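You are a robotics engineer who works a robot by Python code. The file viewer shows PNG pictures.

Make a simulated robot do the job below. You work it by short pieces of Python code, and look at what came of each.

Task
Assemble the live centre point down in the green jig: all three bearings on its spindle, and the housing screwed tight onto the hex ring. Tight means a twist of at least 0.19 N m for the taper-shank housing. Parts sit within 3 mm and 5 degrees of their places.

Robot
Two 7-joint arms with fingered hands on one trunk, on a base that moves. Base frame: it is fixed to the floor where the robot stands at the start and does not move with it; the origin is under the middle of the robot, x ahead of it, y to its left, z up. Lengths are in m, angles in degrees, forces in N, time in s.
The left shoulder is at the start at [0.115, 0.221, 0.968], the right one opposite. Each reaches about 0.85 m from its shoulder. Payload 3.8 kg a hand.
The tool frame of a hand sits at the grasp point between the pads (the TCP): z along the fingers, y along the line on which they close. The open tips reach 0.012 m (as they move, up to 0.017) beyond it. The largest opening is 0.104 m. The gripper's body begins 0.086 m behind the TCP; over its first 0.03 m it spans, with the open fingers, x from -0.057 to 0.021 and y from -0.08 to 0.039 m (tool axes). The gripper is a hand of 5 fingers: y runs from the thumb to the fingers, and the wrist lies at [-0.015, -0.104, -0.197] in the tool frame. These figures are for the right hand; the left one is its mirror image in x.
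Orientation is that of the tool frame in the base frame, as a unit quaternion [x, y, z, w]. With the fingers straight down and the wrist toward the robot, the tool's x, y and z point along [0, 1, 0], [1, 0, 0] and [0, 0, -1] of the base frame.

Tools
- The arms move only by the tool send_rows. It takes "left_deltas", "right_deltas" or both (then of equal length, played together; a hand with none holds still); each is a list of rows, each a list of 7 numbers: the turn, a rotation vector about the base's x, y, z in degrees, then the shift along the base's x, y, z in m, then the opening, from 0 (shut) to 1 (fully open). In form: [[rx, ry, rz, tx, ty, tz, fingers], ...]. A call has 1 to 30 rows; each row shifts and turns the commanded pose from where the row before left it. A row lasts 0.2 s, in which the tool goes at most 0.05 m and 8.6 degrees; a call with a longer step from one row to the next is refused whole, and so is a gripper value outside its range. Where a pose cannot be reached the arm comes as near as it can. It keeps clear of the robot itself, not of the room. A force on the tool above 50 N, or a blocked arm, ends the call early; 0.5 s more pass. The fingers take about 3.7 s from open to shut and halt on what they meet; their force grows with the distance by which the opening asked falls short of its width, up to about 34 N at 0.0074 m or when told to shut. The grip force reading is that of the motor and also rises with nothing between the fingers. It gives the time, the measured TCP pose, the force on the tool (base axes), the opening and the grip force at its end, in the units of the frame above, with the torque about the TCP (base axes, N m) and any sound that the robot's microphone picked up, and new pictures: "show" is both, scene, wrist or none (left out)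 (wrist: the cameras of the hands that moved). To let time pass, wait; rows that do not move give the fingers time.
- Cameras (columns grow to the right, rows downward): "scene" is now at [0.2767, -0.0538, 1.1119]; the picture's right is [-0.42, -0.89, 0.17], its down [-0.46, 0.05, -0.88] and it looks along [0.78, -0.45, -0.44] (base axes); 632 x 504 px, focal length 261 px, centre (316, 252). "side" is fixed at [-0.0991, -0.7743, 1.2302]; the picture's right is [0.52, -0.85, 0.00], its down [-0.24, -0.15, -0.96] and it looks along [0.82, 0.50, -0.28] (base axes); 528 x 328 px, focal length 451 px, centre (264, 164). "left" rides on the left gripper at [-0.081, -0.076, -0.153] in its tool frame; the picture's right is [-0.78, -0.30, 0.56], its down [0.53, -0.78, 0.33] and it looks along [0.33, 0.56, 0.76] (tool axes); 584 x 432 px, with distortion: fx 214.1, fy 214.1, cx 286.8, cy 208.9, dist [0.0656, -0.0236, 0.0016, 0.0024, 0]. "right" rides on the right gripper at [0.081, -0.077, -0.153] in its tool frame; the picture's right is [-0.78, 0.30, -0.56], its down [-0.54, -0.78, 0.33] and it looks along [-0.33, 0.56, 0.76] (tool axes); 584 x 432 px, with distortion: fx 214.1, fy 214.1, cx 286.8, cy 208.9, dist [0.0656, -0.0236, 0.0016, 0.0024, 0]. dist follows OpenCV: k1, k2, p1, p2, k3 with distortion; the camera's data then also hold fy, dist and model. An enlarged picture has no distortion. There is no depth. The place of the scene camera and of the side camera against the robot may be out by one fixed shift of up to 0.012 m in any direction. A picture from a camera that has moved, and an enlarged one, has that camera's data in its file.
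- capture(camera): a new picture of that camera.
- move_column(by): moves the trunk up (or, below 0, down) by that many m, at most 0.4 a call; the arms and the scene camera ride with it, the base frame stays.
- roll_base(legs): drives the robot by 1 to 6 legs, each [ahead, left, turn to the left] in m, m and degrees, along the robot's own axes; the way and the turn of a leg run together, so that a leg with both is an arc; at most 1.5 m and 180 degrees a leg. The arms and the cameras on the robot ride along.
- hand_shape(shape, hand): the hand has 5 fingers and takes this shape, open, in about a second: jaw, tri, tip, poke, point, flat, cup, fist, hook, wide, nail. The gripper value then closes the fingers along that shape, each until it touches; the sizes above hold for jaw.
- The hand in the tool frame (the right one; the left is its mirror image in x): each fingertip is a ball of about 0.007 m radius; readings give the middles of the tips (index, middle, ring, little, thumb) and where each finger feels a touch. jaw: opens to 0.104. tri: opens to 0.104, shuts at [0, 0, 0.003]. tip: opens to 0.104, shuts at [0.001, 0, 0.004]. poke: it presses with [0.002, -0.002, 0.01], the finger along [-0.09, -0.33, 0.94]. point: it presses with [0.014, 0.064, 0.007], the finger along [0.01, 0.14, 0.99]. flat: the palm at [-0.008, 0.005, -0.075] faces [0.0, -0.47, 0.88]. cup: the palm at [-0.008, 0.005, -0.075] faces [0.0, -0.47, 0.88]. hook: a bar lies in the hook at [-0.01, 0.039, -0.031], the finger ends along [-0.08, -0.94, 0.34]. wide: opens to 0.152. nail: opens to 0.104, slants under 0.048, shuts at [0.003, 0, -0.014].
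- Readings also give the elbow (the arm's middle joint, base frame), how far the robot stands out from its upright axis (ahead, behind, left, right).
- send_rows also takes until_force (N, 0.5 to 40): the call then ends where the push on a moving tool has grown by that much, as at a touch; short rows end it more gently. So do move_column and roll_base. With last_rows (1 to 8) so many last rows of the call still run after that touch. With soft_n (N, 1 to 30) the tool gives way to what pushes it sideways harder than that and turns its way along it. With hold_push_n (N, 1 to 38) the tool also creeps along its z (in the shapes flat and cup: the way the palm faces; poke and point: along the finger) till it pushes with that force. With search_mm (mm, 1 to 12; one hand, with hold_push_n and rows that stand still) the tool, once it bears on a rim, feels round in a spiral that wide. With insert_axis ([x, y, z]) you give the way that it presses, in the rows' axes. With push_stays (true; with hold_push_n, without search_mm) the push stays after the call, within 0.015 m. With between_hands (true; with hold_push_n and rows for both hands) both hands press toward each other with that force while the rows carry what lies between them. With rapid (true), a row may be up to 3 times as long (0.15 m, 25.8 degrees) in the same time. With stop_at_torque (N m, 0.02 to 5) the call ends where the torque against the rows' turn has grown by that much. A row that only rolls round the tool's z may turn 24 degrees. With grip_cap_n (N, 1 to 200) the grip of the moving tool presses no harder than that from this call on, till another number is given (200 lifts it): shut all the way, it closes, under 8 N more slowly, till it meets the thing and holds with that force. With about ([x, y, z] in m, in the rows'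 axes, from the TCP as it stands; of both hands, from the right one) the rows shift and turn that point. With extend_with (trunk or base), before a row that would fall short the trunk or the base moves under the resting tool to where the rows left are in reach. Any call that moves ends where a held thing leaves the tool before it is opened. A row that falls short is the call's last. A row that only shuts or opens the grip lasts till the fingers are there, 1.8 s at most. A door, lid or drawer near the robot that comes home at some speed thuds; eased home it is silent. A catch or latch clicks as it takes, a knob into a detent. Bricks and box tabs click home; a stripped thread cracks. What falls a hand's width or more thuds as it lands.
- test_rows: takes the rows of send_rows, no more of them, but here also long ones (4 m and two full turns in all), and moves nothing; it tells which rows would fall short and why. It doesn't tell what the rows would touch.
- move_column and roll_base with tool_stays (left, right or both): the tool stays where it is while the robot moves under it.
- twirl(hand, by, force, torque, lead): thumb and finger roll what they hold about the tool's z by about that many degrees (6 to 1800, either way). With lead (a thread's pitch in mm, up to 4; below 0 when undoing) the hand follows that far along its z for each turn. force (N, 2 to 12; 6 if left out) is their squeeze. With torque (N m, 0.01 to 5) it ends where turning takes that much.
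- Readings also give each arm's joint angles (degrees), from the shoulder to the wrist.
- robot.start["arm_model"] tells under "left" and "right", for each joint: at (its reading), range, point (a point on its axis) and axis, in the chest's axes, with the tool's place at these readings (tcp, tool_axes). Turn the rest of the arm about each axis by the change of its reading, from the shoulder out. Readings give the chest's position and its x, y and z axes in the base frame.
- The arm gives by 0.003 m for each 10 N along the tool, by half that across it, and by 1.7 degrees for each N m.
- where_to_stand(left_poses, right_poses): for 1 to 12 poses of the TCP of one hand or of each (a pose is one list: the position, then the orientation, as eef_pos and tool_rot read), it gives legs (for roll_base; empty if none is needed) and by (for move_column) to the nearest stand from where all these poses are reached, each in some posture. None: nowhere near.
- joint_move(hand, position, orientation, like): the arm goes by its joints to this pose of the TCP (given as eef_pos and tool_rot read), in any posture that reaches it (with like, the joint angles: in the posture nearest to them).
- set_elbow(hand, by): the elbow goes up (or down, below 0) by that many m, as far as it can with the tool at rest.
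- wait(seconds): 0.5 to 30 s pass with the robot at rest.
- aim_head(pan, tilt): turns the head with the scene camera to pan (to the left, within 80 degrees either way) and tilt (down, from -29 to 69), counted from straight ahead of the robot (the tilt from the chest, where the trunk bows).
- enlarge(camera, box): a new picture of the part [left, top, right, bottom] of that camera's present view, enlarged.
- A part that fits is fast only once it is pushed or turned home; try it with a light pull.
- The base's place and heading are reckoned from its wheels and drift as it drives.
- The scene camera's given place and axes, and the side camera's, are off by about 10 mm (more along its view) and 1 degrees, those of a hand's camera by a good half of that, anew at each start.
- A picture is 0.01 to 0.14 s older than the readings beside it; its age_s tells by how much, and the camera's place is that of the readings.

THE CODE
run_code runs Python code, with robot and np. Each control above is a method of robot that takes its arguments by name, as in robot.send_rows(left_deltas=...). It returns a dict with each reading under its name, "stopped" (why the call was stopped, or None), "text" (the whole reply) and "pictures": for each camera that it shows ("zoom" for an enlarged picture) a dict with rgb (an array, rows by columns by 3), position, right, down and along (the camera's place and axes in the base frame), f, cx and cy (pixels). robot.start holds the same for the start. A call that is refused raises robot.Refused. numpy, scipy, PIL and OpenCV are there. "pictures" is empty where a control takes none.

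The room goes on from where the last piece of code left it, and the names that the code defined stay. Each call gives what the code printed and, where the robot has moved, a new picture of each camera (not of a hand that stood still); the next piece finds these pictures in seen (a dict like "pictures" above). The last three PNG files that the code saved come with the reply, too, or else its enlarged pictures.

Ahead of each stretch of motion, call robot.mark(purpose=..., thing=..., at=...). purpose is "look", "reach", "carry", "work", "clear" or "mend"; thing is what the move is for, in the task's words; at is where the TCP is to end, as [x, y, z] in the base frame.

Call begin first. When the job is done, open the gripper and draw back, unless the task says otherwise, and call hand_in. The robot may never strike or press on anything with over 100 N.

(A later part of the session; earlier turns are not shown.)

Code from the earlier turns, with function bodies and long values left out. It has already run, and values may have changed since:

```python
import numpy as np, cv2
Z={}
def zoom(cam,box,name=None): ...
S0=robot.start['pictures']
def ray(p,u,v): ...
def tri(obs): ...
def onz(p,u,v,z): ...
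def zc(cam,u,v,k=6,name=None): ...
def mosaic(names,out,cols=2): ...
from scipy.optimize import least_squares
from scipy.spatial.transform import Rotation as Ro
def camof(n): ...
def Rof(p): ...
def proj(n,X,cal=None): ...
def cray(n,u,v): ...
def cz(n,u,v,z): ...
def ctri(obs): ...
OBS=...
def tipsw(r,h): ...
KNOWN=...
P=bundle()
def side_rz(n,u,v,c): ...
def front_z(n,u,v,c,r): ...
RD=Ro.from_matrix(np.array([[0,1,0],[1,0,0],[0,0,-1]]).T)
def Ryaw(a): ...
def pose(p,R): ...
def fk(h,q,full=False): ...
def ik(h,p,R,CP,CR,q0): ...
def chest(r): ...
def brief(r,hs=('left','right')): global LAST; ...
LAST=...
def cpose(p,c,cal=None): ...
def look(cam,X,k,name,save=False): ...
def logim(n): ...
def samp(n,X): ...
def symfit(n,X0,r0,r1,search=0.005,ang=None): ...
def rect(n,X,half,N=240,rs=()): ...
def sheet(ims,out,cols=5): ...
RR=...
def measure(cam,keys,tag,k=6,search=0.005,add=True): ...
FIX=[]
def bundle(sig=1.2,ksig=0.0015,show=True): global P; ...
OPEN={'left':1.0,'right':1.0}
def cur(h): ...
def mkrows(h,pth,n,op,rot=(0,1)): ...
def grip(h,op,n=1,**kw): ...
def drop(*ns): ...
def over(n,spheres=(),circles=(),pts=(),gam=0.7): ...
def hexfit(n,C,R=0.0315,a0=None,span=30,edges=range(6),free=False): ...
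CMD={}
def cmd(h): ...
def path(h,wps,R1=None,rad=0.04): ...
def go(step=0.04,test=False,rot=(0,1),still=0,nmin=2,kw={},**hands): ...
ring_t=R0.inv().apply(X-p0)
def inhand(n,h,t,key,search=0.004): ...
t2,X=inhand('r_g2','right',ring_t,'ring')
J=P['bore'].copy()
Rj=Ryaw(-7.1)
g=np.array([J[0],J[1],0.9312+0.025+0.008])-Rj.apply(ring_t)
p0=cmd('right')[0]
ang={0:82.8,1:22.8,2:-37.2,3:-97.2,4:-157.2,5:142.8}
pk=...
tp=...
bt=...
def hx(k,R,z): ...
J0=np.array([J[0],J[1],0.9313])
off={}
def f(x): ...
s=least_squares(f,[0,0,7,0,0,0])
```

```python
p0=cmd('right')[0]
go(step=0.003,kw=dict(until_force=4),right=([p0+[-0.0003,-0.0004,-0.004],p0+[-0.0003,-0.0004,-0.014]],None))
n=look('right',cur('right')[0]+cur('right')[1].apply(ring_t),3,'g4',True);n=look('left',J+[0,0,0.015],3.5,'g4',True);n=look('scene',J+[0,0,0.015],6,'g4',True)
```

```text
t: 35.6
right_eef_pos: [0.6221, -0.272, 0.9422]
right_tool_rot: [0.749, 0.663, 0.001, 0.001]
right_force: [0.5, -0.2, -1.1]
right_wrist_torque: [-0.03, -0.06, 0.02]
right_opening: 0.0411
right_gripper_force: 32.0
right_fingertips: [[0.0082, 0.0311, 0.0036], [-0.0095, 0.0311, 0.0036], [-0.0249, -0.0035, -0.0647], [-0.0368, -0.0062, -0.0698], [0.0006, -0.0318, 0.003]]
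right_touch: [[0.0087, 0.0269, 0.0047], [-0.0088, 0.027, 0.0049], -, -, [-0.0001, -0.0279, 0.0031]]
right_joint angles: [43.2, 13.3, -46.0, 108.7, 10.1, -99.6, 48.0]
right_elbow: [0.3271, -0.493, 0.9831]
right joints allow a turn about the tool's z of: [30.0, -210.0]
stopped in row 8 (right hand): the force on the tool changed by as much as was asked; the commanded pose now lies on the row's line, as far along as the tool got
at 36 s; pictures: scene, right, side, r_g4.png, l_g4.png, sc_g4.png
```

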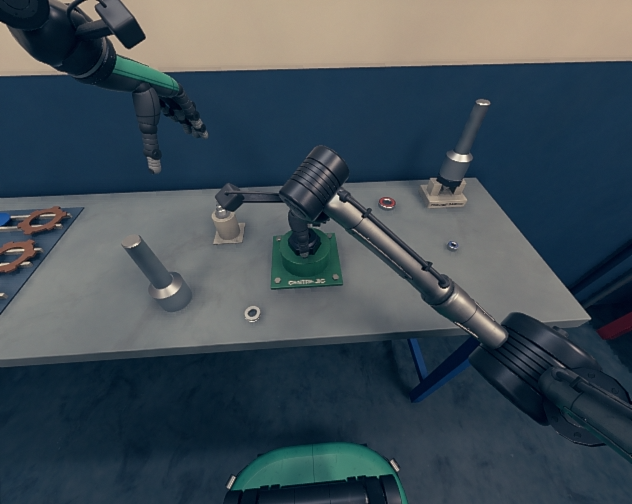

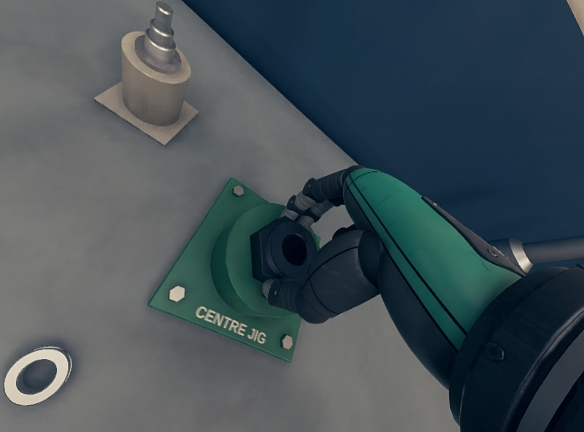

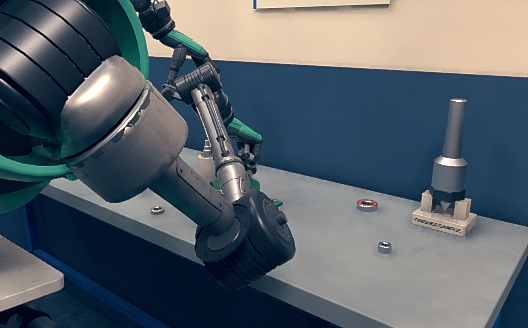

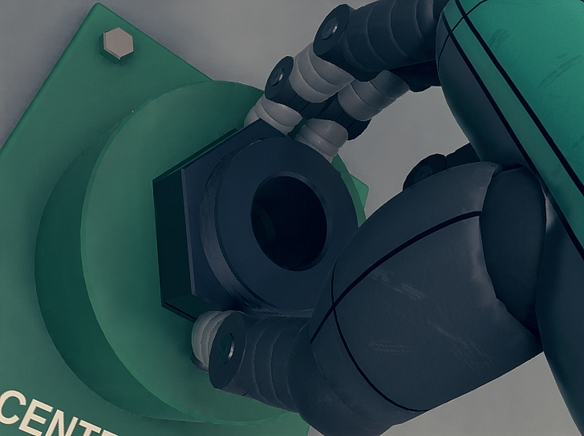

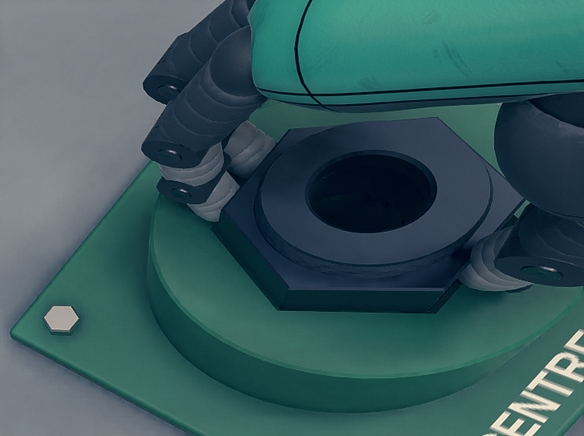

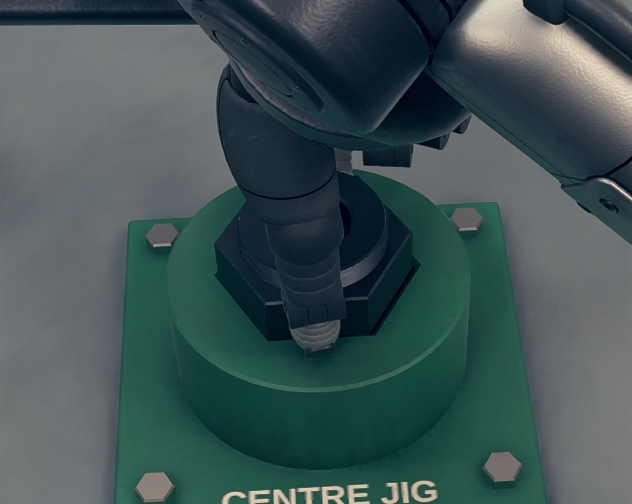

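```python
pk={'l_g4':{1:(211,227),0:(278,310),5:(437,312)},'sc_g4':{0:(215,276),5:(268,340),4:(375,335),3:(420,265)},'r_g4':{0:(152,179),5:(160,306),1:(236,128)}}
tp={'l_g4':{1:(219,216),0:(289,290),5:(447,288),4:(526,196),3:(438,117),2:(288,129)},'sc_g4':{0:(214,249),5:(266,303),4:(368,297),3:(412,234),2:(356,176)},'r_g4':{0:(181,167),5:(191,300),1:(261,118)}}
bt={n:{} for n in pk}
for n in pk:
    e=np.array([np.array(uv)-proj(n,J0+hx(k,0.0336,0))[0] for k,uv in pk[n].items()]);off[n]=e.mean(0);print(n,e.round(1).tolist())
s=least_squares(f,[0,0,7,0,0,0]);print(s.x,np.std(s.fun));print(np.round(s.fun,1))
```

```text
l_g4 [[-1.9, -6.0], [-2.8, -4.9], [-1.9, -5.8]]
sc_g4 [[-0.2, 0.5], [-1.1, -0.5], [-0.6, 0.9], [-0.2, 1.5]]
r_g4 [[-3.4, -5.7], [-5.5, -4.2], [-0.6, -4.1]]
[-0.2237  0.7614 -1.6472 -0.6177  0.7374  0.2656] 2.204957163397143
[ 2.9 -5.2  1.1 -0.2 -0.1  1.8  1.6  0.4 -2.2 -0.7  0.2  0.9  0.4 -3.4  0.3  2.5  0.2  1.2 -1.1 -2.1  0.2  0.8 -1.6  3.   1.6 -5.8 -4.   0.2]
at 36 s; pictures: none, as the robot has not moved
```

```python
r=robot.send_rows(right_deltas=[[0,0,0,0,-0.0005,0,0],[0,0,0,0,-0.0005,0,0],[0,0,0,0,0,0,0.64]]);OPEN['right']=0.64;CMD['right']=None;brief(r,['right'])
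n=look('right',J+[0,0,0.025],3,'g5',True);n=look('left',J+[0,0,0.015],3.5,'g5',True);n=look('scene',J+[0,0,0.015],6,'g5',True)
for n in('r_g5','l_g5'): print(symfit(n,J+[0,0,0.025],*RR['ring'])-J)
```

```text
t: 37.4
right_eef_pos: [0.621, -0.2725, 0.9422]
right_tool_rot: [0.749, 0.663, -0.001, 0.001]
right_force: [-0.6, 0.7, -0.2]
right_wrist_torque: [-0.03, -0.01, 0.02]
right_opening: 0.0673
right_gripper_force: 0.2
right_fingertips: [[0.0081, 0.0411, 0.0035], [-0.0086, 0.0423, 0.0043], [-0.0246, -0.0083, -0.0568], [-0.0367, -0.0077, -0.0626], [-0.0002, -0.0421, 0.0029]]
right_touch: [-, [-0.0132, 0.0418, 0.0114], -, -, -]
right_joint angles: [43.1, 13.5, -45.8, 108.9, 10.2, -99.7, 47.9]
right_elbow: [0.3267, -0.4949, 0.9857]
right joints allow a turn about the tool's z of: [30.0, -210.0]
[0.0013 0.0011 0.025 ]
[ 0.0012 -0.0016  0.025 ]
at 37 s; pictures: scene, right, side, r_g5.png, l_g5.png, sc_g5.png
```

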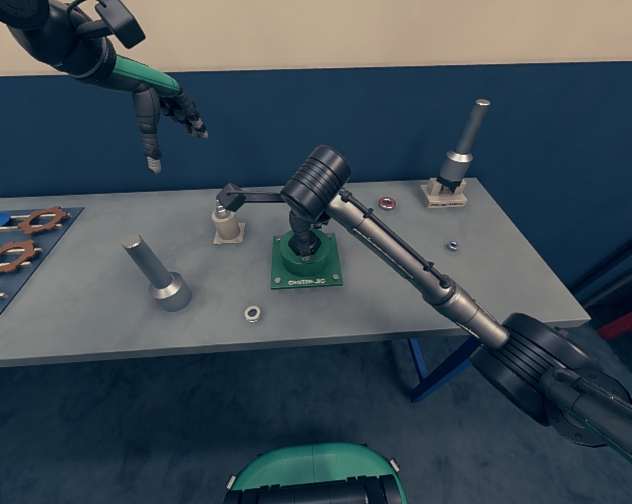

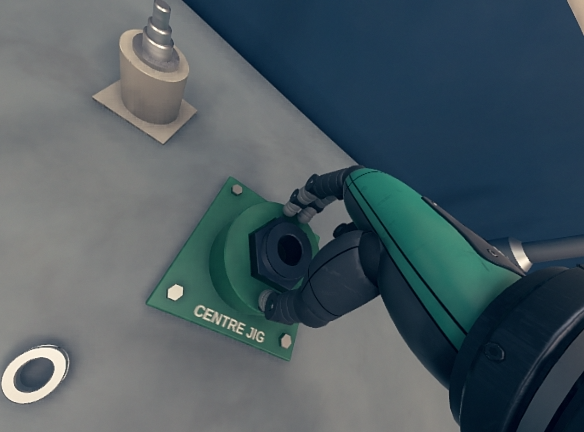

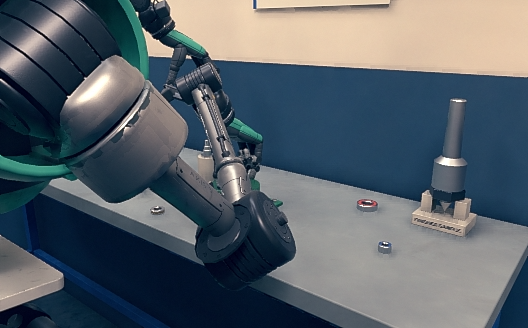

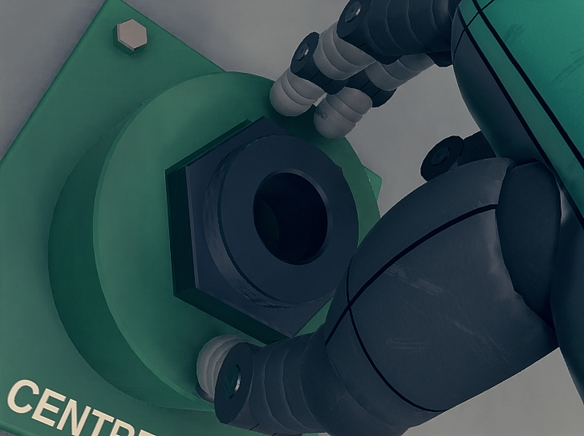

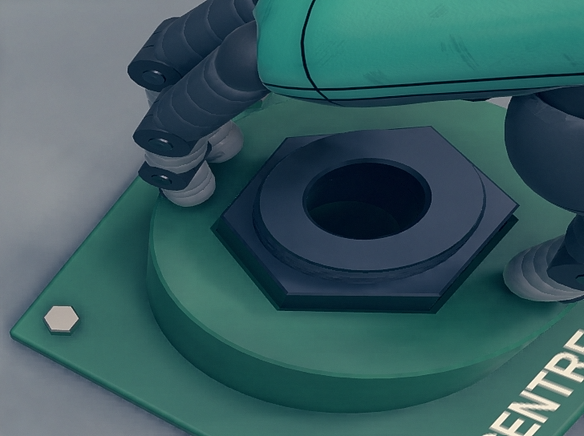

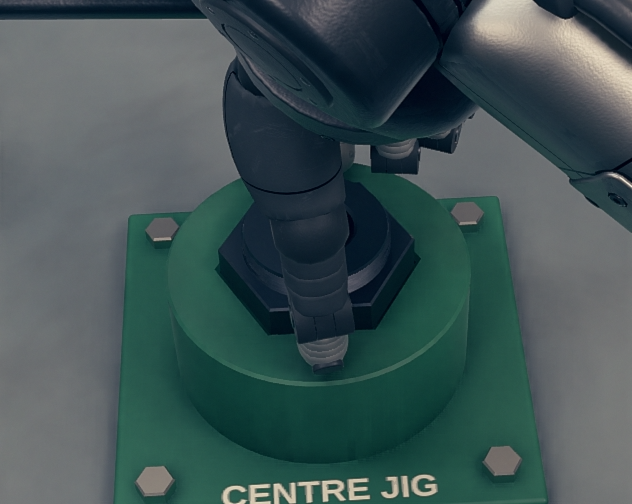

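```python
pk={'l_g5':{1:(211,227),0:(278,310),5:(437,312)},'sc_g5':{0:(215,271),5:(268,335),4:(375,330),3:(421,260)},'r_g5':{0:(165,170),5:(173,295),1:(249,120)}}
tp={'l_g5':{1:(220,218),0:(286,296),5:(440,297),4:(519,204),3:(432,126),2:(285,138)},'sc_g5':{0:(218,254),5:(269,310),4:(370,305),3:(415,242)},'r_g5':{0:(185,166),5:(196,284),1:(264,118),4:(292,337)}}
bt={n:{} for n in pk}
for n in pk:
    e=np.array([np.array(uv)-proj(n,J0+hx(k,0.0336,0))[0] for k,uv in pk[n].items()]);off[n]=e.mean(0);print(n,e.round(1).tolist())
s=least_squares(f,[0,0,7,0,0,0]);print(s.x,np.std(s.fun))
CT={'right':np.array([0.081,-0.077,-0.153]),'left':np.array([-0.081,-0.076,-0.153])}
CRt={h:RD.as_matrix().T@Rof(S0[h]) for h in CT}
def toolof(n):
    h=camof(n);R=Ro.from_matrix(Rof(Z[n])@CRt[h].T);return np.array(Z[n]['position'])-R.apply(CT[h]),R
def inhand(n,t,key,search=0.004,ang=None):
    p0,R0=toolof(n);X=symfit(n,p0+R0.apply(t),*RR[key],search=search,ang=ang);return R0.inv().apply(X-p0),X
for n in('r_g','r_g2','r_g3','r_g4','r_g5'):
    print(n,toolof(n)[0],(toolof(n)[1]*RD.inv()).as_rotvec(degrees=True),inhand(n,ring_t,'ring')[0]*1e3)
for n in('l_bbore','l_g3','l_g4','l_g5'): print(n,toolof(n)[0],(toolof(n)[1]*RD.inv()).as_rotvec(degrees=True))
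for n in('sc_abore','sc_g','sc_g3','sc_g4','sc_g5'): print(n,Z[n]['position'],Z[n]['along'])
```

```text
l_g5 [[-1.9, -6.1], [-2.8, -5.0], [-1.9, -5.9]]
sc_g5 [[-0.3, 1.3], [-1.3, 0.3], [-0.7, 1.8], [0.7, 2.3]]
r_g5 [[-1.8, -7.4], [-3.7, -7.2], [0.8, -4.8]]
[-0.4194  0.0133 -8.0639 -0.411   2.0061 -0.5193] 1.1225993451220069
r_g [ 0.4789 -0.5263  0.8928] [ 0.059  -0.1095  8.2831] [ -1.4263  -0.7611 -12.3768]
r_g2 [ 0.4786 -0.5252  0.9086] [ 0.0797 -0.1436  8.3272] [ -1.0218  -1.1105 -12.3773]
r_g3 [ 0.6213 -0.2736  0.9482] [-0.1385  0.0189 -6.8855] [ -1.0717  -1.0938 -12.3761]
r_g4 [ 0.6223 -0.2713  0.9411] [-0.1595 -0.1836 -6.8706] [ -1.162   -1.2787 -12.3766]
r_g5 [ 0.6223 -0.2728  0.9416] [-0.213  -0.0494 -7.0555] [  3.1026  -3.8748 -12.3941]
l_bbore [ 0.7195 -0.0899  1.0963] [  0.0174  -0.0681 -29.9448]
l_g3 [ 0.7208 -0.0912  1.0954] [  0.0273  -0.0761 -29.8835]
l_g4 [ 0.7204 -0.0912  1.0955] [  0.0301  -0.0837 -29.8879]
l_g5 [ 0.7203 -0.0911  1.0957] [  0.0294  -0.103  -29.8874]
sc_abore [ 0.2651 -0.2259  1.3087] [ 0.6379 -0.1427 -0.7568]
sc_g [ 0.2649 -0.2257  1.3097] [ 0.6384 -0.1427 -0.7564]
sc_g3 [ 0.2654 -0.2258  1.3096] [ 0.638  -0.1427 -0.7567]
sc_g4 [ 0.265  -0.2258  1.3096] [ 0.6383 -0.1427 -0.7565]
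sc_g5 [ 0.2649 -0.2257  1.3097] [ 0.6384 -0.1428 -0.7564]
at 37 s; pictures: none, as the robot has not moved
```

```python
Sp=P['spin'];Rd=P['red']
robot.mark(purpose='reach',thing='spindle',at=[Sp[0],Sp[1],0.957])
r=robot.hand_shape(shape='tri',hand='left');brief(r,['left'])
p0=cur('right')[0];CMD['left']=(np.array([0.72,-0.0905,1.0955]),Ryaw(-30));CMD['right']=(np.array([0.6213,-0.2733,0.9418]),Ryaw(-7))
mv=dict(right=([p0+[0,0,0.055],[Rd[0]-0.02,Rd[1]+0.03,0.99],[Rd[0],Rd[1],0.925]],Ryaw(15),0.56),left=([[Sp[0],Sp[1],1.05],[Sp[0],Sp[1],1.003]],Ryaw(-35),0.40))
t=go(test=True,rot=(0.25,1),**mv);print(t['text'])
if 'every row is in reach' in t['text']:
    go(step=0.035,rot=(0.25,1),**mv)
    P['seat']=J+[0,0,0.025];OBS['seat']=[];RR['seat']=RR['ring']
    ims=measure('left',['spin','seat','red'],'d',k=4)+measure('right',['red'],'d',k=4)+measure('scene',['seat','b2'],'d')
    sheet(ims,'m',3)
    n=look('left',cur('left')[0]-[0,0,0.01],3,'f');over(n,tipsw(LAST,'left')[[0,1,4]],[(Sp,0.0042),(Sp-[0,0,0.035],0.016)])
    n=look('scene',cur('left')[0]-[0,0,0.02],6,'f2');over(n,tipsw(LAST,'left')[[0,1,4]],[(Sp,0.0042),(Sp-[0,0,0.035],0.016)])
```

```text
t: 38.3
left_eef_pos: [0.7203, -0.0892, 1.0952]
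left_tool_rot: [0.866, 0.5, 0.0, -0.001]
left_force: [-0.7, -0.4, -0.2]
left_wrist_torque: [0.02, 0.0, 0.01]
left_opening: 0.1018
left_gripper_force: 0.1
left_fingertips: [[-0.0087, 0.0587, 0.0032], [0.0092, 0.0592, 0.0043], [0.026, -0.0061, -0.052], [0.0372, -0.0093, -0.0568], [-0.0002, -0.0585, 0.0021]]
left_joint angles: [94.7, 52.8, -74.3, 97.0, 78.0, -71.0, 22.1]
left_elbow: [0.4157, 0.2048, 1.2046]
every row is in reach
left fingertips at the last pose, as now bent (base frame): [[0.774, -0.157, 1.001], [0.785, -0.143, 1.0], [0.74, -0.092, 1.056], [0.745, -0.081, 1.061], [0.683, -0.083, 1.002]]
right fingertips at the last pose, as now bent (base frame): [[0.79, -0.489, 0.921], [0.794, -0.505, 0.921], [0.753, -0.533, 0.981], [0.755, -0.545, 0.987], [0.713, -0.518, 0.922]]
t: 41.9
left_eef_pos: [0.7328, -0.1158, 1.0029]
left_tool_rot: [0.886, 0.463, 0.002, -0.001]
left_force: [1.0, -0.5, 0.9]
left_wrist_torque: [-0.01, 0.01, -0.01]
left_opening: 0.0413
left_gripper_force: 0.1
left_fingertips: [[-0.0093, 0.0281, 0.0035], [0.009, 0.0281, 0.004], [0.0252, -0.0072, -0.0549], [0.0374, -0.0082, -0.0626], [0.0004, -0.0286, 0.0031]]
left_joint angles: [85.5, 49.4, -77.2, 94.2, 72.9, -60.6, 18.4]
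left_elbow: [0.4269, 0.1899, 1.1671]
right_eef_pos: [0.7533, -0.506, 0.9245]
right_tool_rot: [0.611, 0.792, -0.002, -0.001]
right_force: [-0.3, 0.1, -0.5]
right_wrist_torque: [0.0, -0.02, 0.03]
right_opening: 0.0576
right_gripper_force: 0.0
right_fingertips: [[0.0082, 0.0369, 0.0036], [-0.0086, 0.0358, 0.0041], [-0.0252, -0.0072, -0.0552], [-0.0363, -0.0085, -0.0623], [-0.0005, -0.0368, 0.0032]]
right_joint angles: [53.9, 27.7, -28.0, 71.5, 45.2, -71.4, -6.8]
right_elbow: [0.3373, -0.5723, 1.0452]
left joints allow a turn about the tool's z of: [90.0, -150.0]
right joints allow a turn about the tool's z of: [110.0, -50.0]
l_dspin [-0.57  0.28  0.  ]
l_dseat [-0.35  0.91  0.  ]
l_dred [-0.4   1.33  0.  ]
r_dred [ 0.47 -0.21  0.  ]
sc_dseat [-0.29  0.35  0.  ]
sc_db2 [-0.85  0.08  0.  ]
at 42 s; pictures: scene, right, left, side, m.png, l_f.png, sc_f2.png
```

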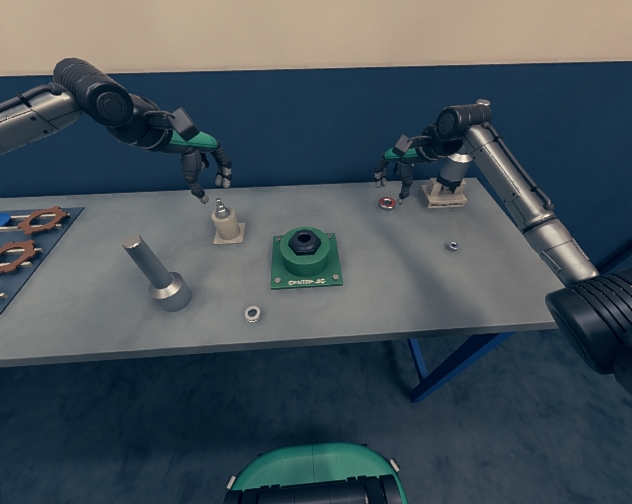

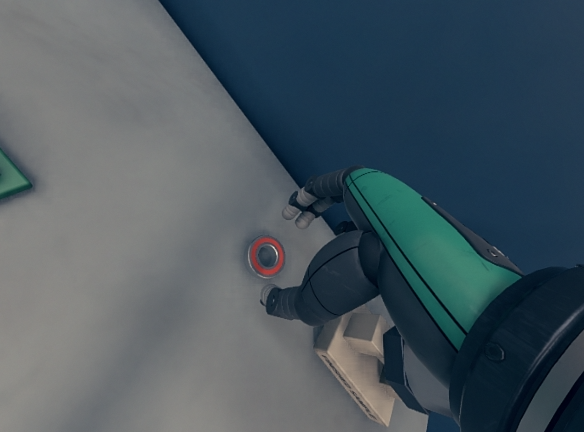

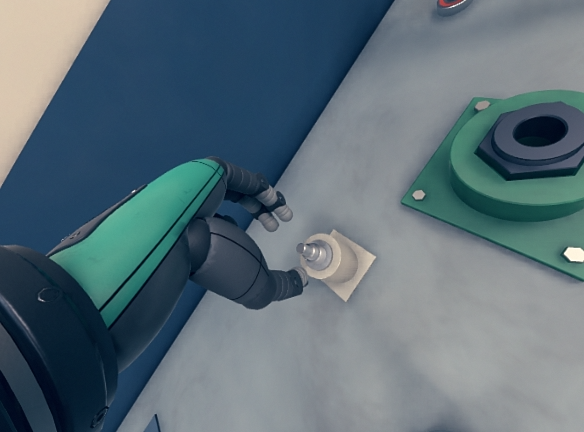

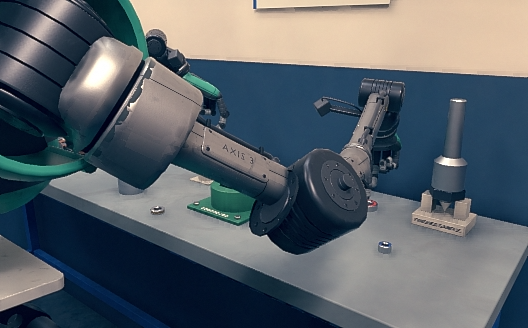

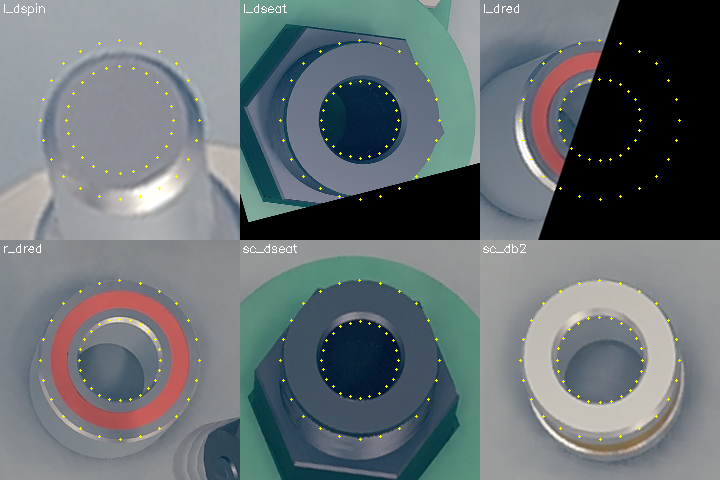

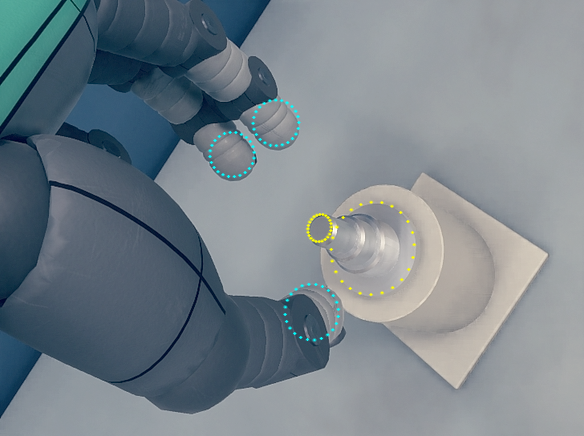

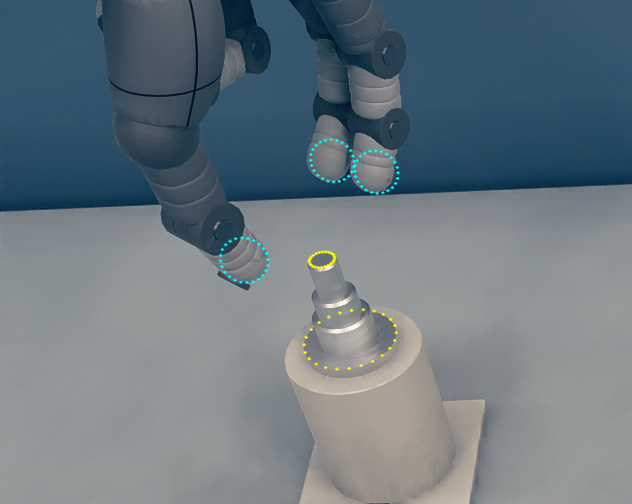

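```python
drop('l_dred');tl=tipsw(LAST,'left')
for n,uvs in {'l_f':[(275,126),(233,158),(315,312)],'sc_f2':[(374,171),(328,161),(245,261)]}.items():
    for uv,i in zip(uvs,(0,1,4)): KNOWN.append((n,*uv,tl[i]))
FIX.append(('h0',2,0.9304,0.0006));bundle()
Sp=P['spin'];g=np.array([Sp[0],Sp[1],Sp[2]-0.035+0.0114])-Ryaw(-35).apply([0,0.0012,0]);print(g)
robot.mark(purpose='reach',thing='spindle',at=list(g))
go(step=0.014,left=([g],None,0.32))
grip('left',0.0,3,grip_cap_n=28)
n=look('left',cur('left')[0],3,'s1');over(n,tipsw(LAST,'left')[[0,1,4]],[(Sp,0.0042),(Sp-[0,0,0.035],0.016)])
n=look('scene',cur('left')[0],6,'s1');over(n,tipsw(LAST,'left')[[0,1,4]],[(Sp,0.0042),(Sp-[0,0,0.035],0.016)])
p0,R0=toolof('r_g3');over('r_g3',p0+R0.apply([[0.0082, 0.0311, 0.0036], [-0.0095, 0.0311, 0.0036], [0.0006, -0.0318, 0.003]]));
```

```text
scene [-0.8 -7.9  7.1] [-0.1  -0.85  0.04] [0.9 0.8 0.6]
side [-2.1  3.5 10.2] [-0.05  0.53 -0.07] [1.4 1.3 1.2]
left [-0.5  5.6  2. ] [0.22 0.15 0.41] [0.7 0.7 0.8]
right [ 1.9 -1.4  0.4] [-0.12 -0.09  0.37] [0.6 0.7 0.6]
drift [ 0.001  -0.0002 -0.    ]
b2 [ 0.514  -0.1595  0.8901] [0.6 0.4 0.5] [7.4, 0.4, 3.0, 0.4, 0.5, 1.9, 2.0]
red [ 0.754  -0.5068  0.8927] [0.6 0.5 0.5] [2.0, 0.9, 4.5, 0.3, 0.4, 1.3, 3.2, 1.7, 3.0, 1.2, 1.0]
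blue [ 0.5884 -0.5928  0.8915] [0.6 0.5 0.5] [3.8, 0.5, 1.6, 1.9, 0.2, 1.9]
spin [ 0.7319 -0.117   0.9802] [0.7 0.4 0.6] [2.7, 1.1, 1.7, 0.1, 0.5, 0.7, 2.4, 1.1]
hous [ 0.577  -0.0203  1.0412] [0.8 0.6 0.5] [1.5, 0.7, 0.2, 0.6, 1.3]
samp [ 0.7517 -0.6551  1.1149] [0.9 0.7 0.6] [2.7, 0.8, 0.9, 0.7]
bore [ 0.6201 -0.2738  0.923 ] [0.6 0.4 0.5] [1.8, 1.6, 1.1, 1.0, 0.3, 1.3, 2.9, 2.6]
ring [ 0.4777 -0.5265  0.906 ] [0.6 0.7 0.6] [2.1, 0.8]
seat [ 0.6201 -0.2735  0.9481] [0.7 0.5 0.8] [1.7, 0.6]
cost 82.24987014518159 200
[ 0.7309 -0.1163  0.9566]
t: 43.6
left_eef_pos: [0.7313, -0.1149, 0.9575]
left_tool_rot: [0.886, 0.463, 0.002, -0.001]
left_force: [-0.2, 0.6, 0.1]
left_wrist_torque: [-0.02, 0.02, -0.01]
left_opening: 0.0312
left_gripper_force: 0.0
left_fingertips: [[-0.0094, 0.023, 0.0041], [0.0093, 0.0246, 0.004], [0.0252, -0.0072, -0.0549], [0.0364, -0.008, -0.0612], [0.0003, -0.024, 0.0035]]
left_joint angles: [82.4, 49.6, -80.4, 94.0, 70.1, -55.2, 19.5]
left_elbow: [0.4243, 0.1896, 1.1578]
left joints allow a turn about the tool's z of: [90.0, -150.0]
t: 45.5
left_eef_pos: [0.7314, -0.1148, 0.9577]
left_tool_rot: [0.886, 0.463, 0.002, -0.001]
left_force: [0.1, 0.4, 0.4]
left_mean force: [0.16, 0.21, 0.18]
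left_wrist_torque: [-0.04, -0.05, 0.0]
left_opening: 0.012
left_gripper_force: 19.9
left_fingertips: [[-0.009, 0.0124, 0.0041], [0.0101, 0.0116, 0.0032], [0.0242, -0.0068, -0.0631], [0.0356, -0.0068, -0.068], [0.0, -0.0138, 0.0016]]
left_touch: [[-0.0069, 0.0093, 0.0046], [0.0063, 0.0075, 0.0047], -, -, [-0.0014, -0.0084, 0.0025]]
left_joint angles: [82.4, 49.7, -80.4, 94.0, 70.1, -55.2, 19.5]
left_elbow: [0.4243, 0.1896, 1.1578]
left joints allow a turn about the tool's z of: [90.0, -150.0]
at 46 s; pictures: scene, left, side, l_s1.png, sc_s1.png, r_g3.png
```

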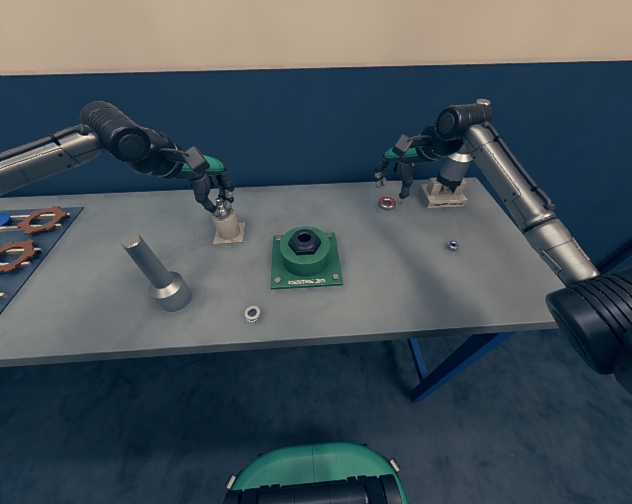

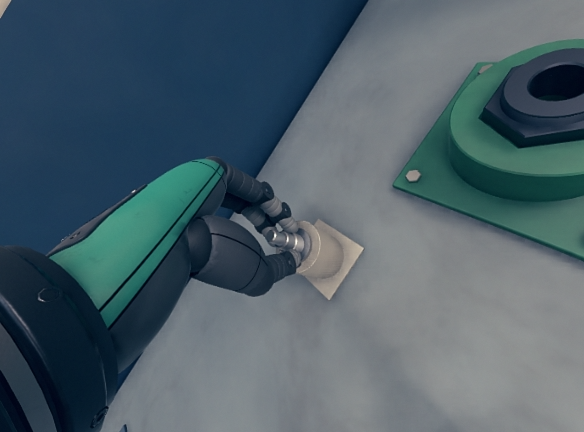

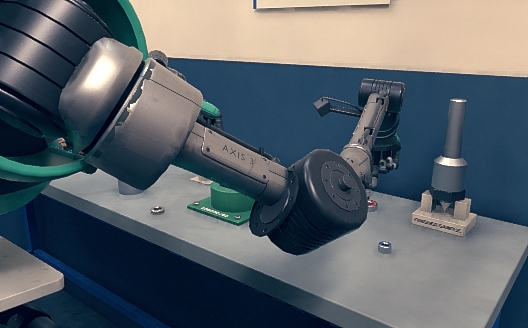

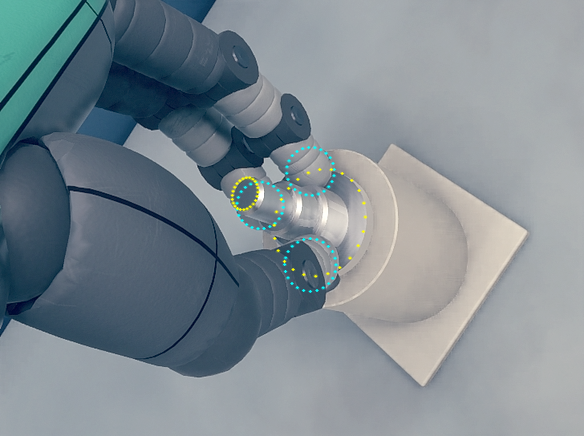

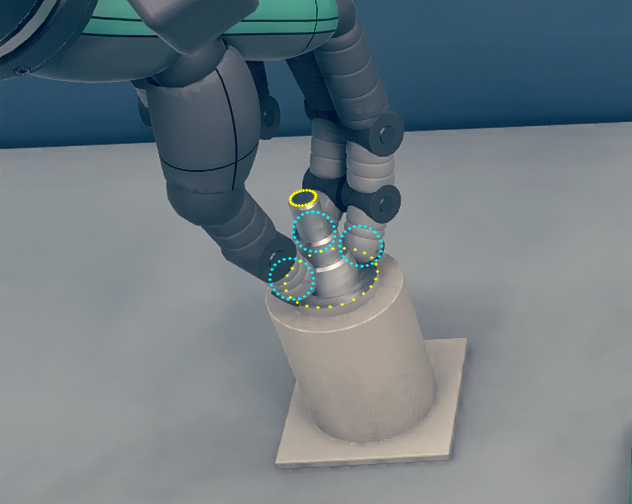

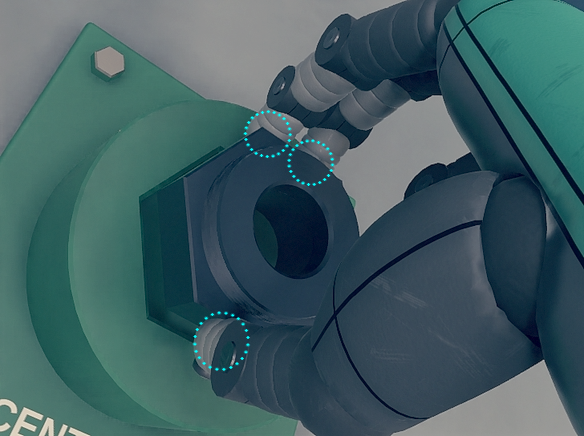

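```python
def Rt(a,t=-3): return Ryaw(a)*Ro.from_euler('x',t,degrees=True)
g=cmd('left')[0]+[0,0,-0.0024]
robot.mark(purpose='reach',thing='spindle',at=list(g))
grip('left',0.21,1)
go(step=0.003,nmin=3,left=([g],Rt(-35),0.21))
grip('left',0.0,3,grip_cap_n=28)
n=look('left',cur('left')[0],3,'s2');over(n,tipsw(LAST,'left')[[0,1,4]],[(Sp,0.0042),(Sp-[0,0,0.035],0.016)])
n=look('scene',cur('left')[0],6,'s2');over(n,tipsw(LAST,'left')[[0,1,4]],[(Sp,0.0042),(Sp-[0,0,0.035],0.016)])
print(tipsw(LAST,'left')[[0,1,4]])
```

```text
t: 47.1
left_eef_pos: [0.7314, -0.1149, 0.9578]
left_tool_rot: [0.886, 0.463, 0.002, -0.001]
left_force: [-0.2, 0.0, 0.1]
left_mean force: [0.32, 0.24, -0.08]
left_wrist_torque: [0.01, 0.0, 0.0]
left_opening: 0.0223
left_gripper_force: 0.1
left_fingertips: [[-0.0075, 0.0178, 0.0038], [0.0087, 0.0185, 0.0036], [0.0239, -0.0069, -0.0578], [0.0361, -0.0078, -0.0633], [0.0005, -0.018, 0.0013]]
left_joint angles: [82.4, 49.6, -80.4, 94.0, 70.1, -55.3, 19.5]
left_elbow: [0.4243, 0.1896, 1.1578]
left joints allow a turn about the tool's z of: [90.0, -150.0]
t: 48.0
left_eef_pos: [0.7315, -0.1165, 0.9538]
left_tool_rot: [0.886, 0.462, 0.012, 0.022]
left_force: [0.2, 0.4, 0.2]
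left_wrist_torque: [0.01, -0.02, 0.01]
left_opening: 0.0227
left_gripper_force: 0.0
left_fingertips: [[-0.0075, 0.0178, 0.0038], [0.0087, 0.0185, 0.0036], [0.0256, -0.0065, -0.0555], [0.0362, -0.0084, -0.0617], [0.0005, -0.018, 0.0013]]
left_joint angles: [81.0, 51.3, -80.1, 95.9, 68.0, -51.8, 20.8]
left_elbow: [0.4166, 0.1994, 1.1538]
left joints allow a turn about the tool's z of: [100.0, -160.0]
t: 49.8
left_eef_pos: [0.7313, -0.1165, 0.9541]
left_tool_rot: [0.886, 0.462, 0.012, 0.022]
left_force: [-0.5, -0.4, 0.2]
left_mean force: [-0.36, 0.06, 0.82]
left_wrist_torque: [-0.02, -0.02, -0.02]
left_opening: 0.0119
left_gripper_force: 23.2
left_fingertips: [[-0.0077, 0.0152, 0.0046], [0.0111, 0.0116, 0.0032], [0.0253, -0.0067, -0.0646], [0.0371, -0.0072, -0.0684], [0.0001, -0.0128, 0.0019]]
left_touch: [[-0.0047, 0.0149, 0.011], [0.007, 0.008, 0.0026], -, -, [0.0001, -0.0092, 0.0032]]
left_joint angles: [81.0, 51.3, -80.1, 96.0, 68.0, -51.7, 20.8]
left_elbow: [0.4195, 0.1998, 1.1507]
left joints allow a turn about the tool's z of: [100.0, -160.0]
[[ 0.7395 -0.1316  0.9503]
 [ 0.7473 -0.1141  0.9515]
 [ 0.721  -0.1092  0.9516]]
at 50 s; pictures: scene, side, l_s2.png, sc_s2.png
```

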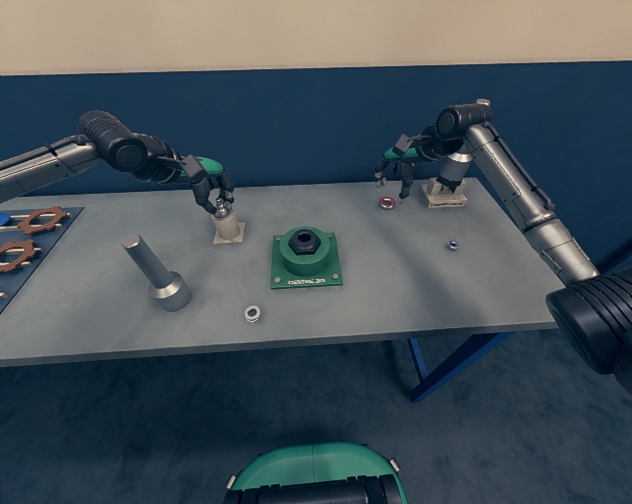

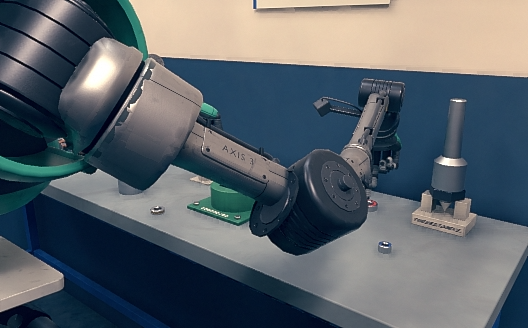

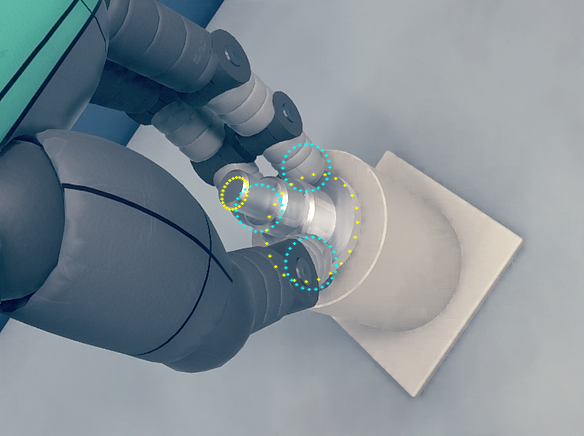

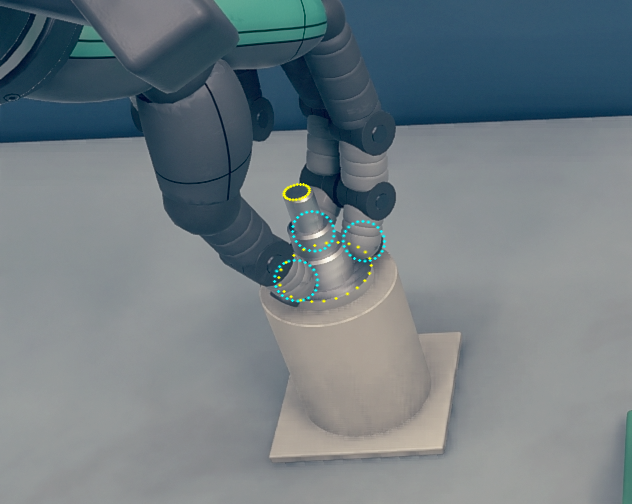

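```python
robot.mark(purpose='carry',thing='spindle',at=[0.6195,-0.273,0.961])
X=symfit('l_s2',Sp,*RR['spin'],search=0.0015);p0,R0=toolof('l_s2');spin_t=R0.inv().apply(X-p0);print(spin_t,X-Sp)
go(step=0.008,still=2,left=([cmd('left')[0]+[0,0,0.022]],None))
n=look('left',cur('left')[0],3,'s3');t,X=inhand(n,spin_t,'spin',0.0015);print(t,X);over(n,tipsw(LAST,'left')[[0,1,4]],[(X,0.0042),(X-[0,0,0.035],0.016)])
n=look('scene',cur('left')[0],6,'s3');over(n,[],[(X,0.0042),(X-[0,0,0.035],0.016)]);
```

```text
[ 0.0007  0.0037 -0.0248] [ 0.0025 -0.0008  0.    ]
t: 51.7
left_eef_pos: [0.7314, -0.1146, 0.9752]
left_tool_rot: [0.886, 0.463, 0.012, 0.021]
left_force: [1.8, 2.3, -2.9]
left_mean force: [1.31, 1.06, -2.43]
left_wrist_torque: [0.05, -0.01, 0.0]
left_opening: 0.0086
left_gripper_force: 28.1
left_fingertips: [[-0.0157, 0.0112, 0.0036], [0.0083, 0.011, 0.0019], [0.0245, -0.0039, -0.0658], [0.037, -0.0056, -0.0708], [0.0018, -0.0101, 0.0017]]
left_touch: [[-0.0125, 0.0095, 0.004], [0.0041, 0.0071, 0.009], -, -, [0.0006, -0.0068, 0.0038]]
left_joint angles: [82.5, 51.6, -78.8, 96.7, 69.3, -54.2, 20.4]
left_elbow: [0.4171, 0.1997, 1.1622]
left joints allow a turn about the tool's z of: [100.0, -160.0]
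[ 0.0005  0.0065 -0.0246] [ 0.7354 -0.1178  0.9991]
at 52 s; pictures: scene, left, side, l_s3.png, sc_s3.png
```

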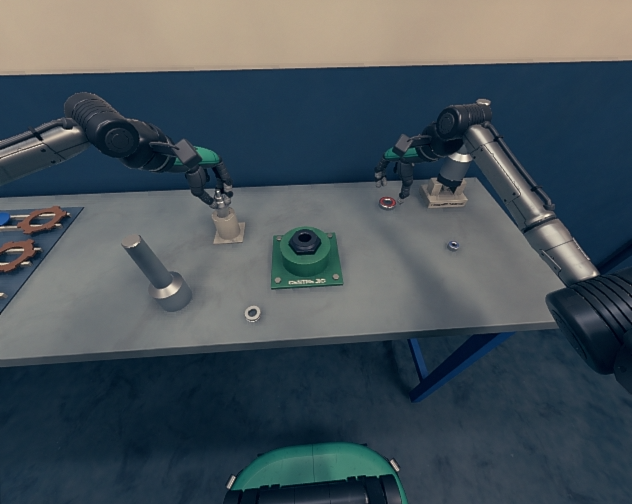

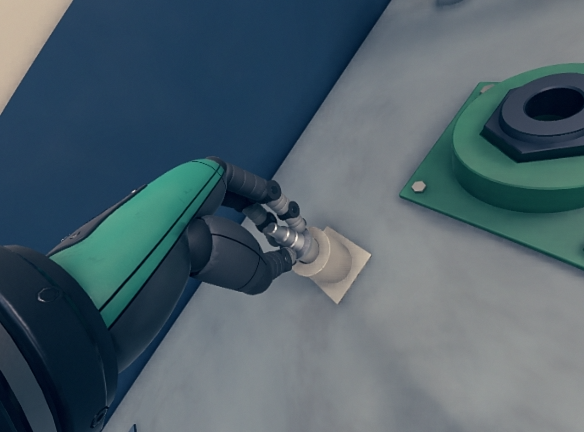

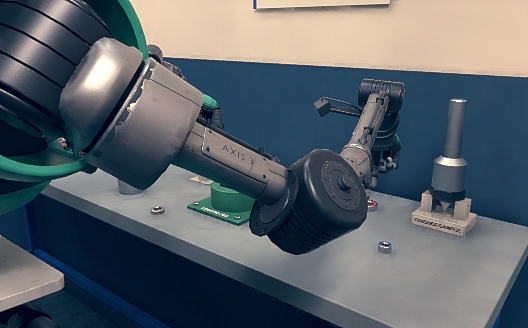

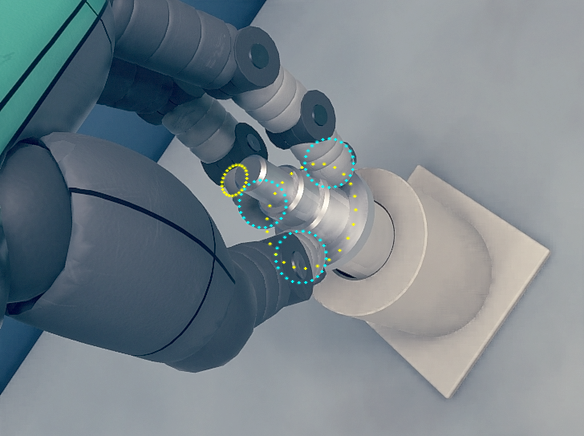

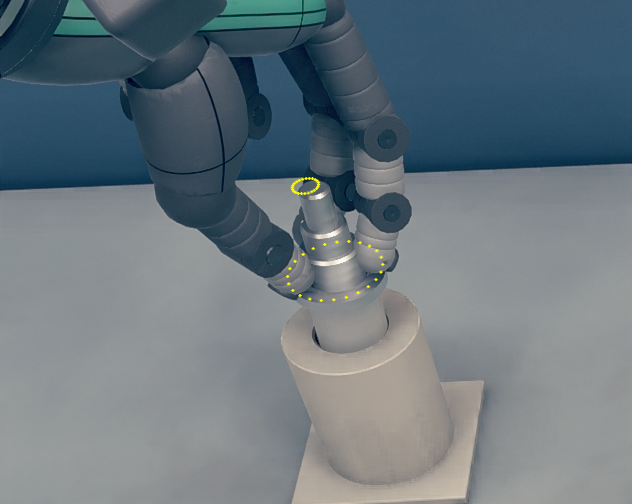

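```python
X=ctri([('l_s3',237,178),('sc_s3',310,187)]);print(X)
for cam in('left','scene'):
    n=look(cam,X[0]-[0,0,0.025],6 if cam=='left' else 9,'s4');over(n)
```

```text
(array([ 0.7365, -0.1187,  0.9977]), [0.0002, 0.0002])
at 52 s; pictures: l_s4.png, sc_s4.png
```

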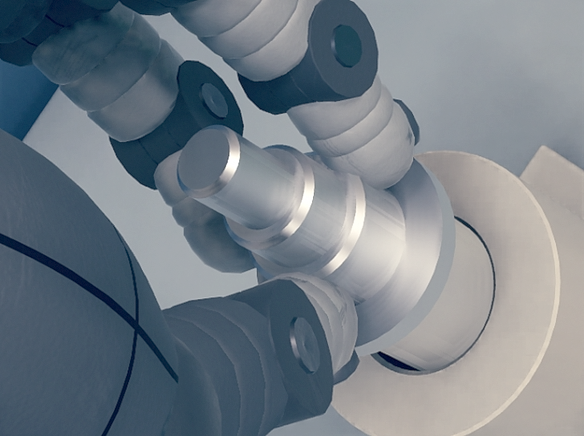

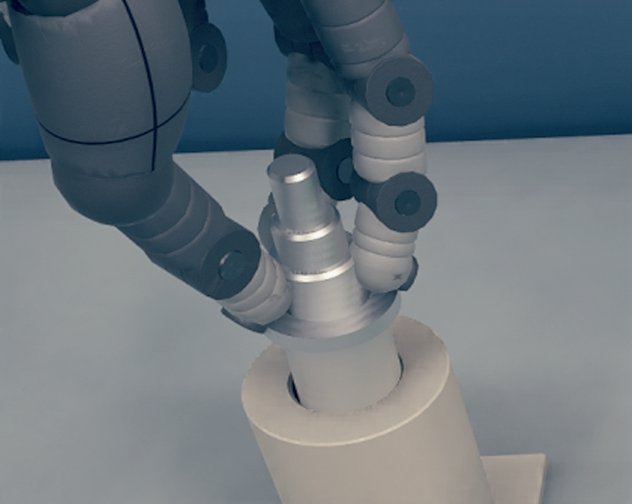

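```python
def axisR(t): return Ro.from_rotvec([-t[1],t[0],0],degrees=True)   # lean of the top toward +x, +y
def circ(C,t,r,z,N=360):
    a=np.linspace(0,2*np.pi,N,endpoint=False);return np.array(C)+axisR(t).apply(np.stack([r*np.cos(a),r*np.sin(a),z+0*a],1))
def cdist(n,X,uvs):
    q=proj(n,X);out=[]
    for uv in uvs:
        i=np.argmin(((q-uv)**2).sum(1));d=q[(i+1)%len(q)]-q[i-1];d/=np.linalg.norm(d);e=np.array(uv)-q[i];out.append(d[0]*e[1]-d[1]*e[0])
    return out
def revfit(C0,arcs,pts=(),t0=(0,0),tsig=30):
    def f(x):
        C=np.array(C0)+x[:3]*1e-3;r=list((x[3:]-t0)/tsig)
        for n,rad,z,uvs in arcs: r+=cdist(n,circ(C,x[3:],rad,z),uvs)
        for n,z,uv in pts: r+=list(1.5*(proj(n,C+axisR(x[3:]).apply([0,0,z]))[0]-uv))
        return r
    s=least_squares(f,[0,0,0,*t0],diff_step=None,loss='soft_l1',f_scale=2);print('fit',np.array(C0)+s.x[:3]*1e-3,'lean',s.x[3:].round(2),'res',np.round(s.fun[2:],1))
    return np.array(C0)+s.x[:3]*1e-3,s.x[3:]
C,t=revfit(X[0],[('l_s4',0.016,-0.035,[(412,160),(441,222),(420,300),(385,335),(357,347)]),('l_s4',0.016,-0.039,[(440,185),(455,240),(430,310),(378,353)]),
('sc_s4',0.016,-0.035,[(398,295),(380,319),(330,336),(290,336),(267,325)]),('sc_s4',0.016,-0.039,[(401,308),(380,333),(330,350),(290,350)])],[('l_s4',0,(203,160)),('sc_s4',0,(290,166))])
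H,_=revfit(Sp-[0,0,0.039],[('l_s4',0.024,0,[(440,151),(520,180),(559,280),(535,370),(470,431),(340,415)]),('sc_s4',0.024,0,[(241,392),(265,433),(320,445),(400,415),(447,357),(420,322)])],tsig=0.01)
p0,R0=toolof('l_s4');print(p0,cmd('left')[0])
for z in(0,-0.029,-0.056): print(z,R0.inv().apply(C+axisR(t).apply([0,0,z])-p0)*1e3,(C+axisR(t).apply([0,0,z])-H)*1e3)
```

```text
fit [ 0.7304 -0.1214  1.0012] lean [-0.75 -3.32] res [-1.1 -0.3  0.7  0.3 -1.3  0.3  0.8 -0.6  0.3  0.7  1.  -1.2  0.4 -0.4  0.1 -0.8 -1.4  1.7 -0.   0.7  1.2 -1. ]
fit [ 0.7312 -0.1174  0.9416] lean [0. 0.] res [-0.7  1.7  0.3 -0.4 -2.6 -2.6  0.8  2.2  0.4 -9.  -2.9 -1.7]
[ 0.7309 -0.1153  0.9741] [ 0.7309 -0.1163  0.9762]
0 [ -5.2903   4.4995 -26.9434] [-0.7866 -4.0328 59.6548]
-0.029 [-3.7072  2.4078  1.9377] [-0.4085 -2.3539 30.7059]
-0.056 [-2.2333  0.4604 28.827 ] [-0.0565 -0.7907  3.7535]
at 52 s; pictures: none, as the robot has not moved
```

```python
print(toolof('l_s1')[0],toolof('l_s2')[0])
g=np.array([0.7305,-0.1167,0.9555])
robot.mark(purpose='mend',thing='spindle',at=list(g))
go(step=0.008,left=([g],None))
grip('left',0.27,1)
n=look('left',Sp-[0,0,0.025],5,'s5');over(n,tipsw(LAST,'left')[[0,1,4]],[(Sp,0.0042),(Sp-[0,0,0.035],0.016)]);print(toolof(n)[0],tipsw(LAST,'left')[[0,1,4]])
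```

```text
[ 0.7307 -0.1153  0.9567] [ 0.7319 -0.1171  0.9552]
t: 52.9
left_eef_pos: [0.7308, -0.1138, 0.9615]
left_tool_rot: [0.885, 0.464, 0.013, 0.024]
left_force: [0.3, 5.0, 3.8]
left_wrist_torque: [-0.05, -0.1, 0.04]
left_opening: 0.0094
left_gripper_force: 27.2
left_fingertips: [[-0.0109, 0.0162, 0.0046], [0.0101, 0.0051, -0.0006], [0.0245, -0.0039, -0.0658], [0.037, -0.0056, -0.0708], [-0.003, -0.0104, 0.0021]]
left_touch: [[-0.0088, 0.0133, 0.0061], [0.0063, 0.0038, 0.0031], -, -, [-0.0035, -0.0053, 0.0016]]
left_joint angles: [80.8, 51.6, -79.2, 96.4, 68.0, -52.3, 20.7]
left_elbow: [0.4118, 0.1993, 1.1547]
left joints allow a turn about the tool's z of: [100.0, -160.0]
t: 55.7
left_eef_pos: [0.7311, -0.1135, 0.9616]
left_tool_rot: [0.886, 0.464, 0.013, 0.024]
left_force: [0.1, -0.4, 0.6]
left_mean force: [-0.11, 0.51, -0.52]
left_wrist_torque: [-0.03, 0.01, 0.02]
left_opening: 0.0284
left_gripper_force: 0.0
left_fingertips: [[-0.0088, 0.0208, 0.0052], [0.0086, 0.0218, 0.0041], [0.0249, -0.0067, -0.058], [0.0364, -0.0076, -0.0648], [0.0006, -0.0223, 0.0034]]
left_joint angles: [80.7, 51.9, -79.0, 96.5, 68.1, -52.2, 20.5]
left_elbow: [0.4158, 0.1996, 1.1541]
left joints allow a turn about the tool's z of: [100.0, -160.0]
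[ 0.7316 -0.114   0.9599] [[ 0.7434 -0.1327  0.9575]
 [ 0.7541 -0.119   0.9587]
 [ 0.7133 -0.1004  0.957 ]]
at 56 s; pictures: scene, left, side, l_s5.png
```

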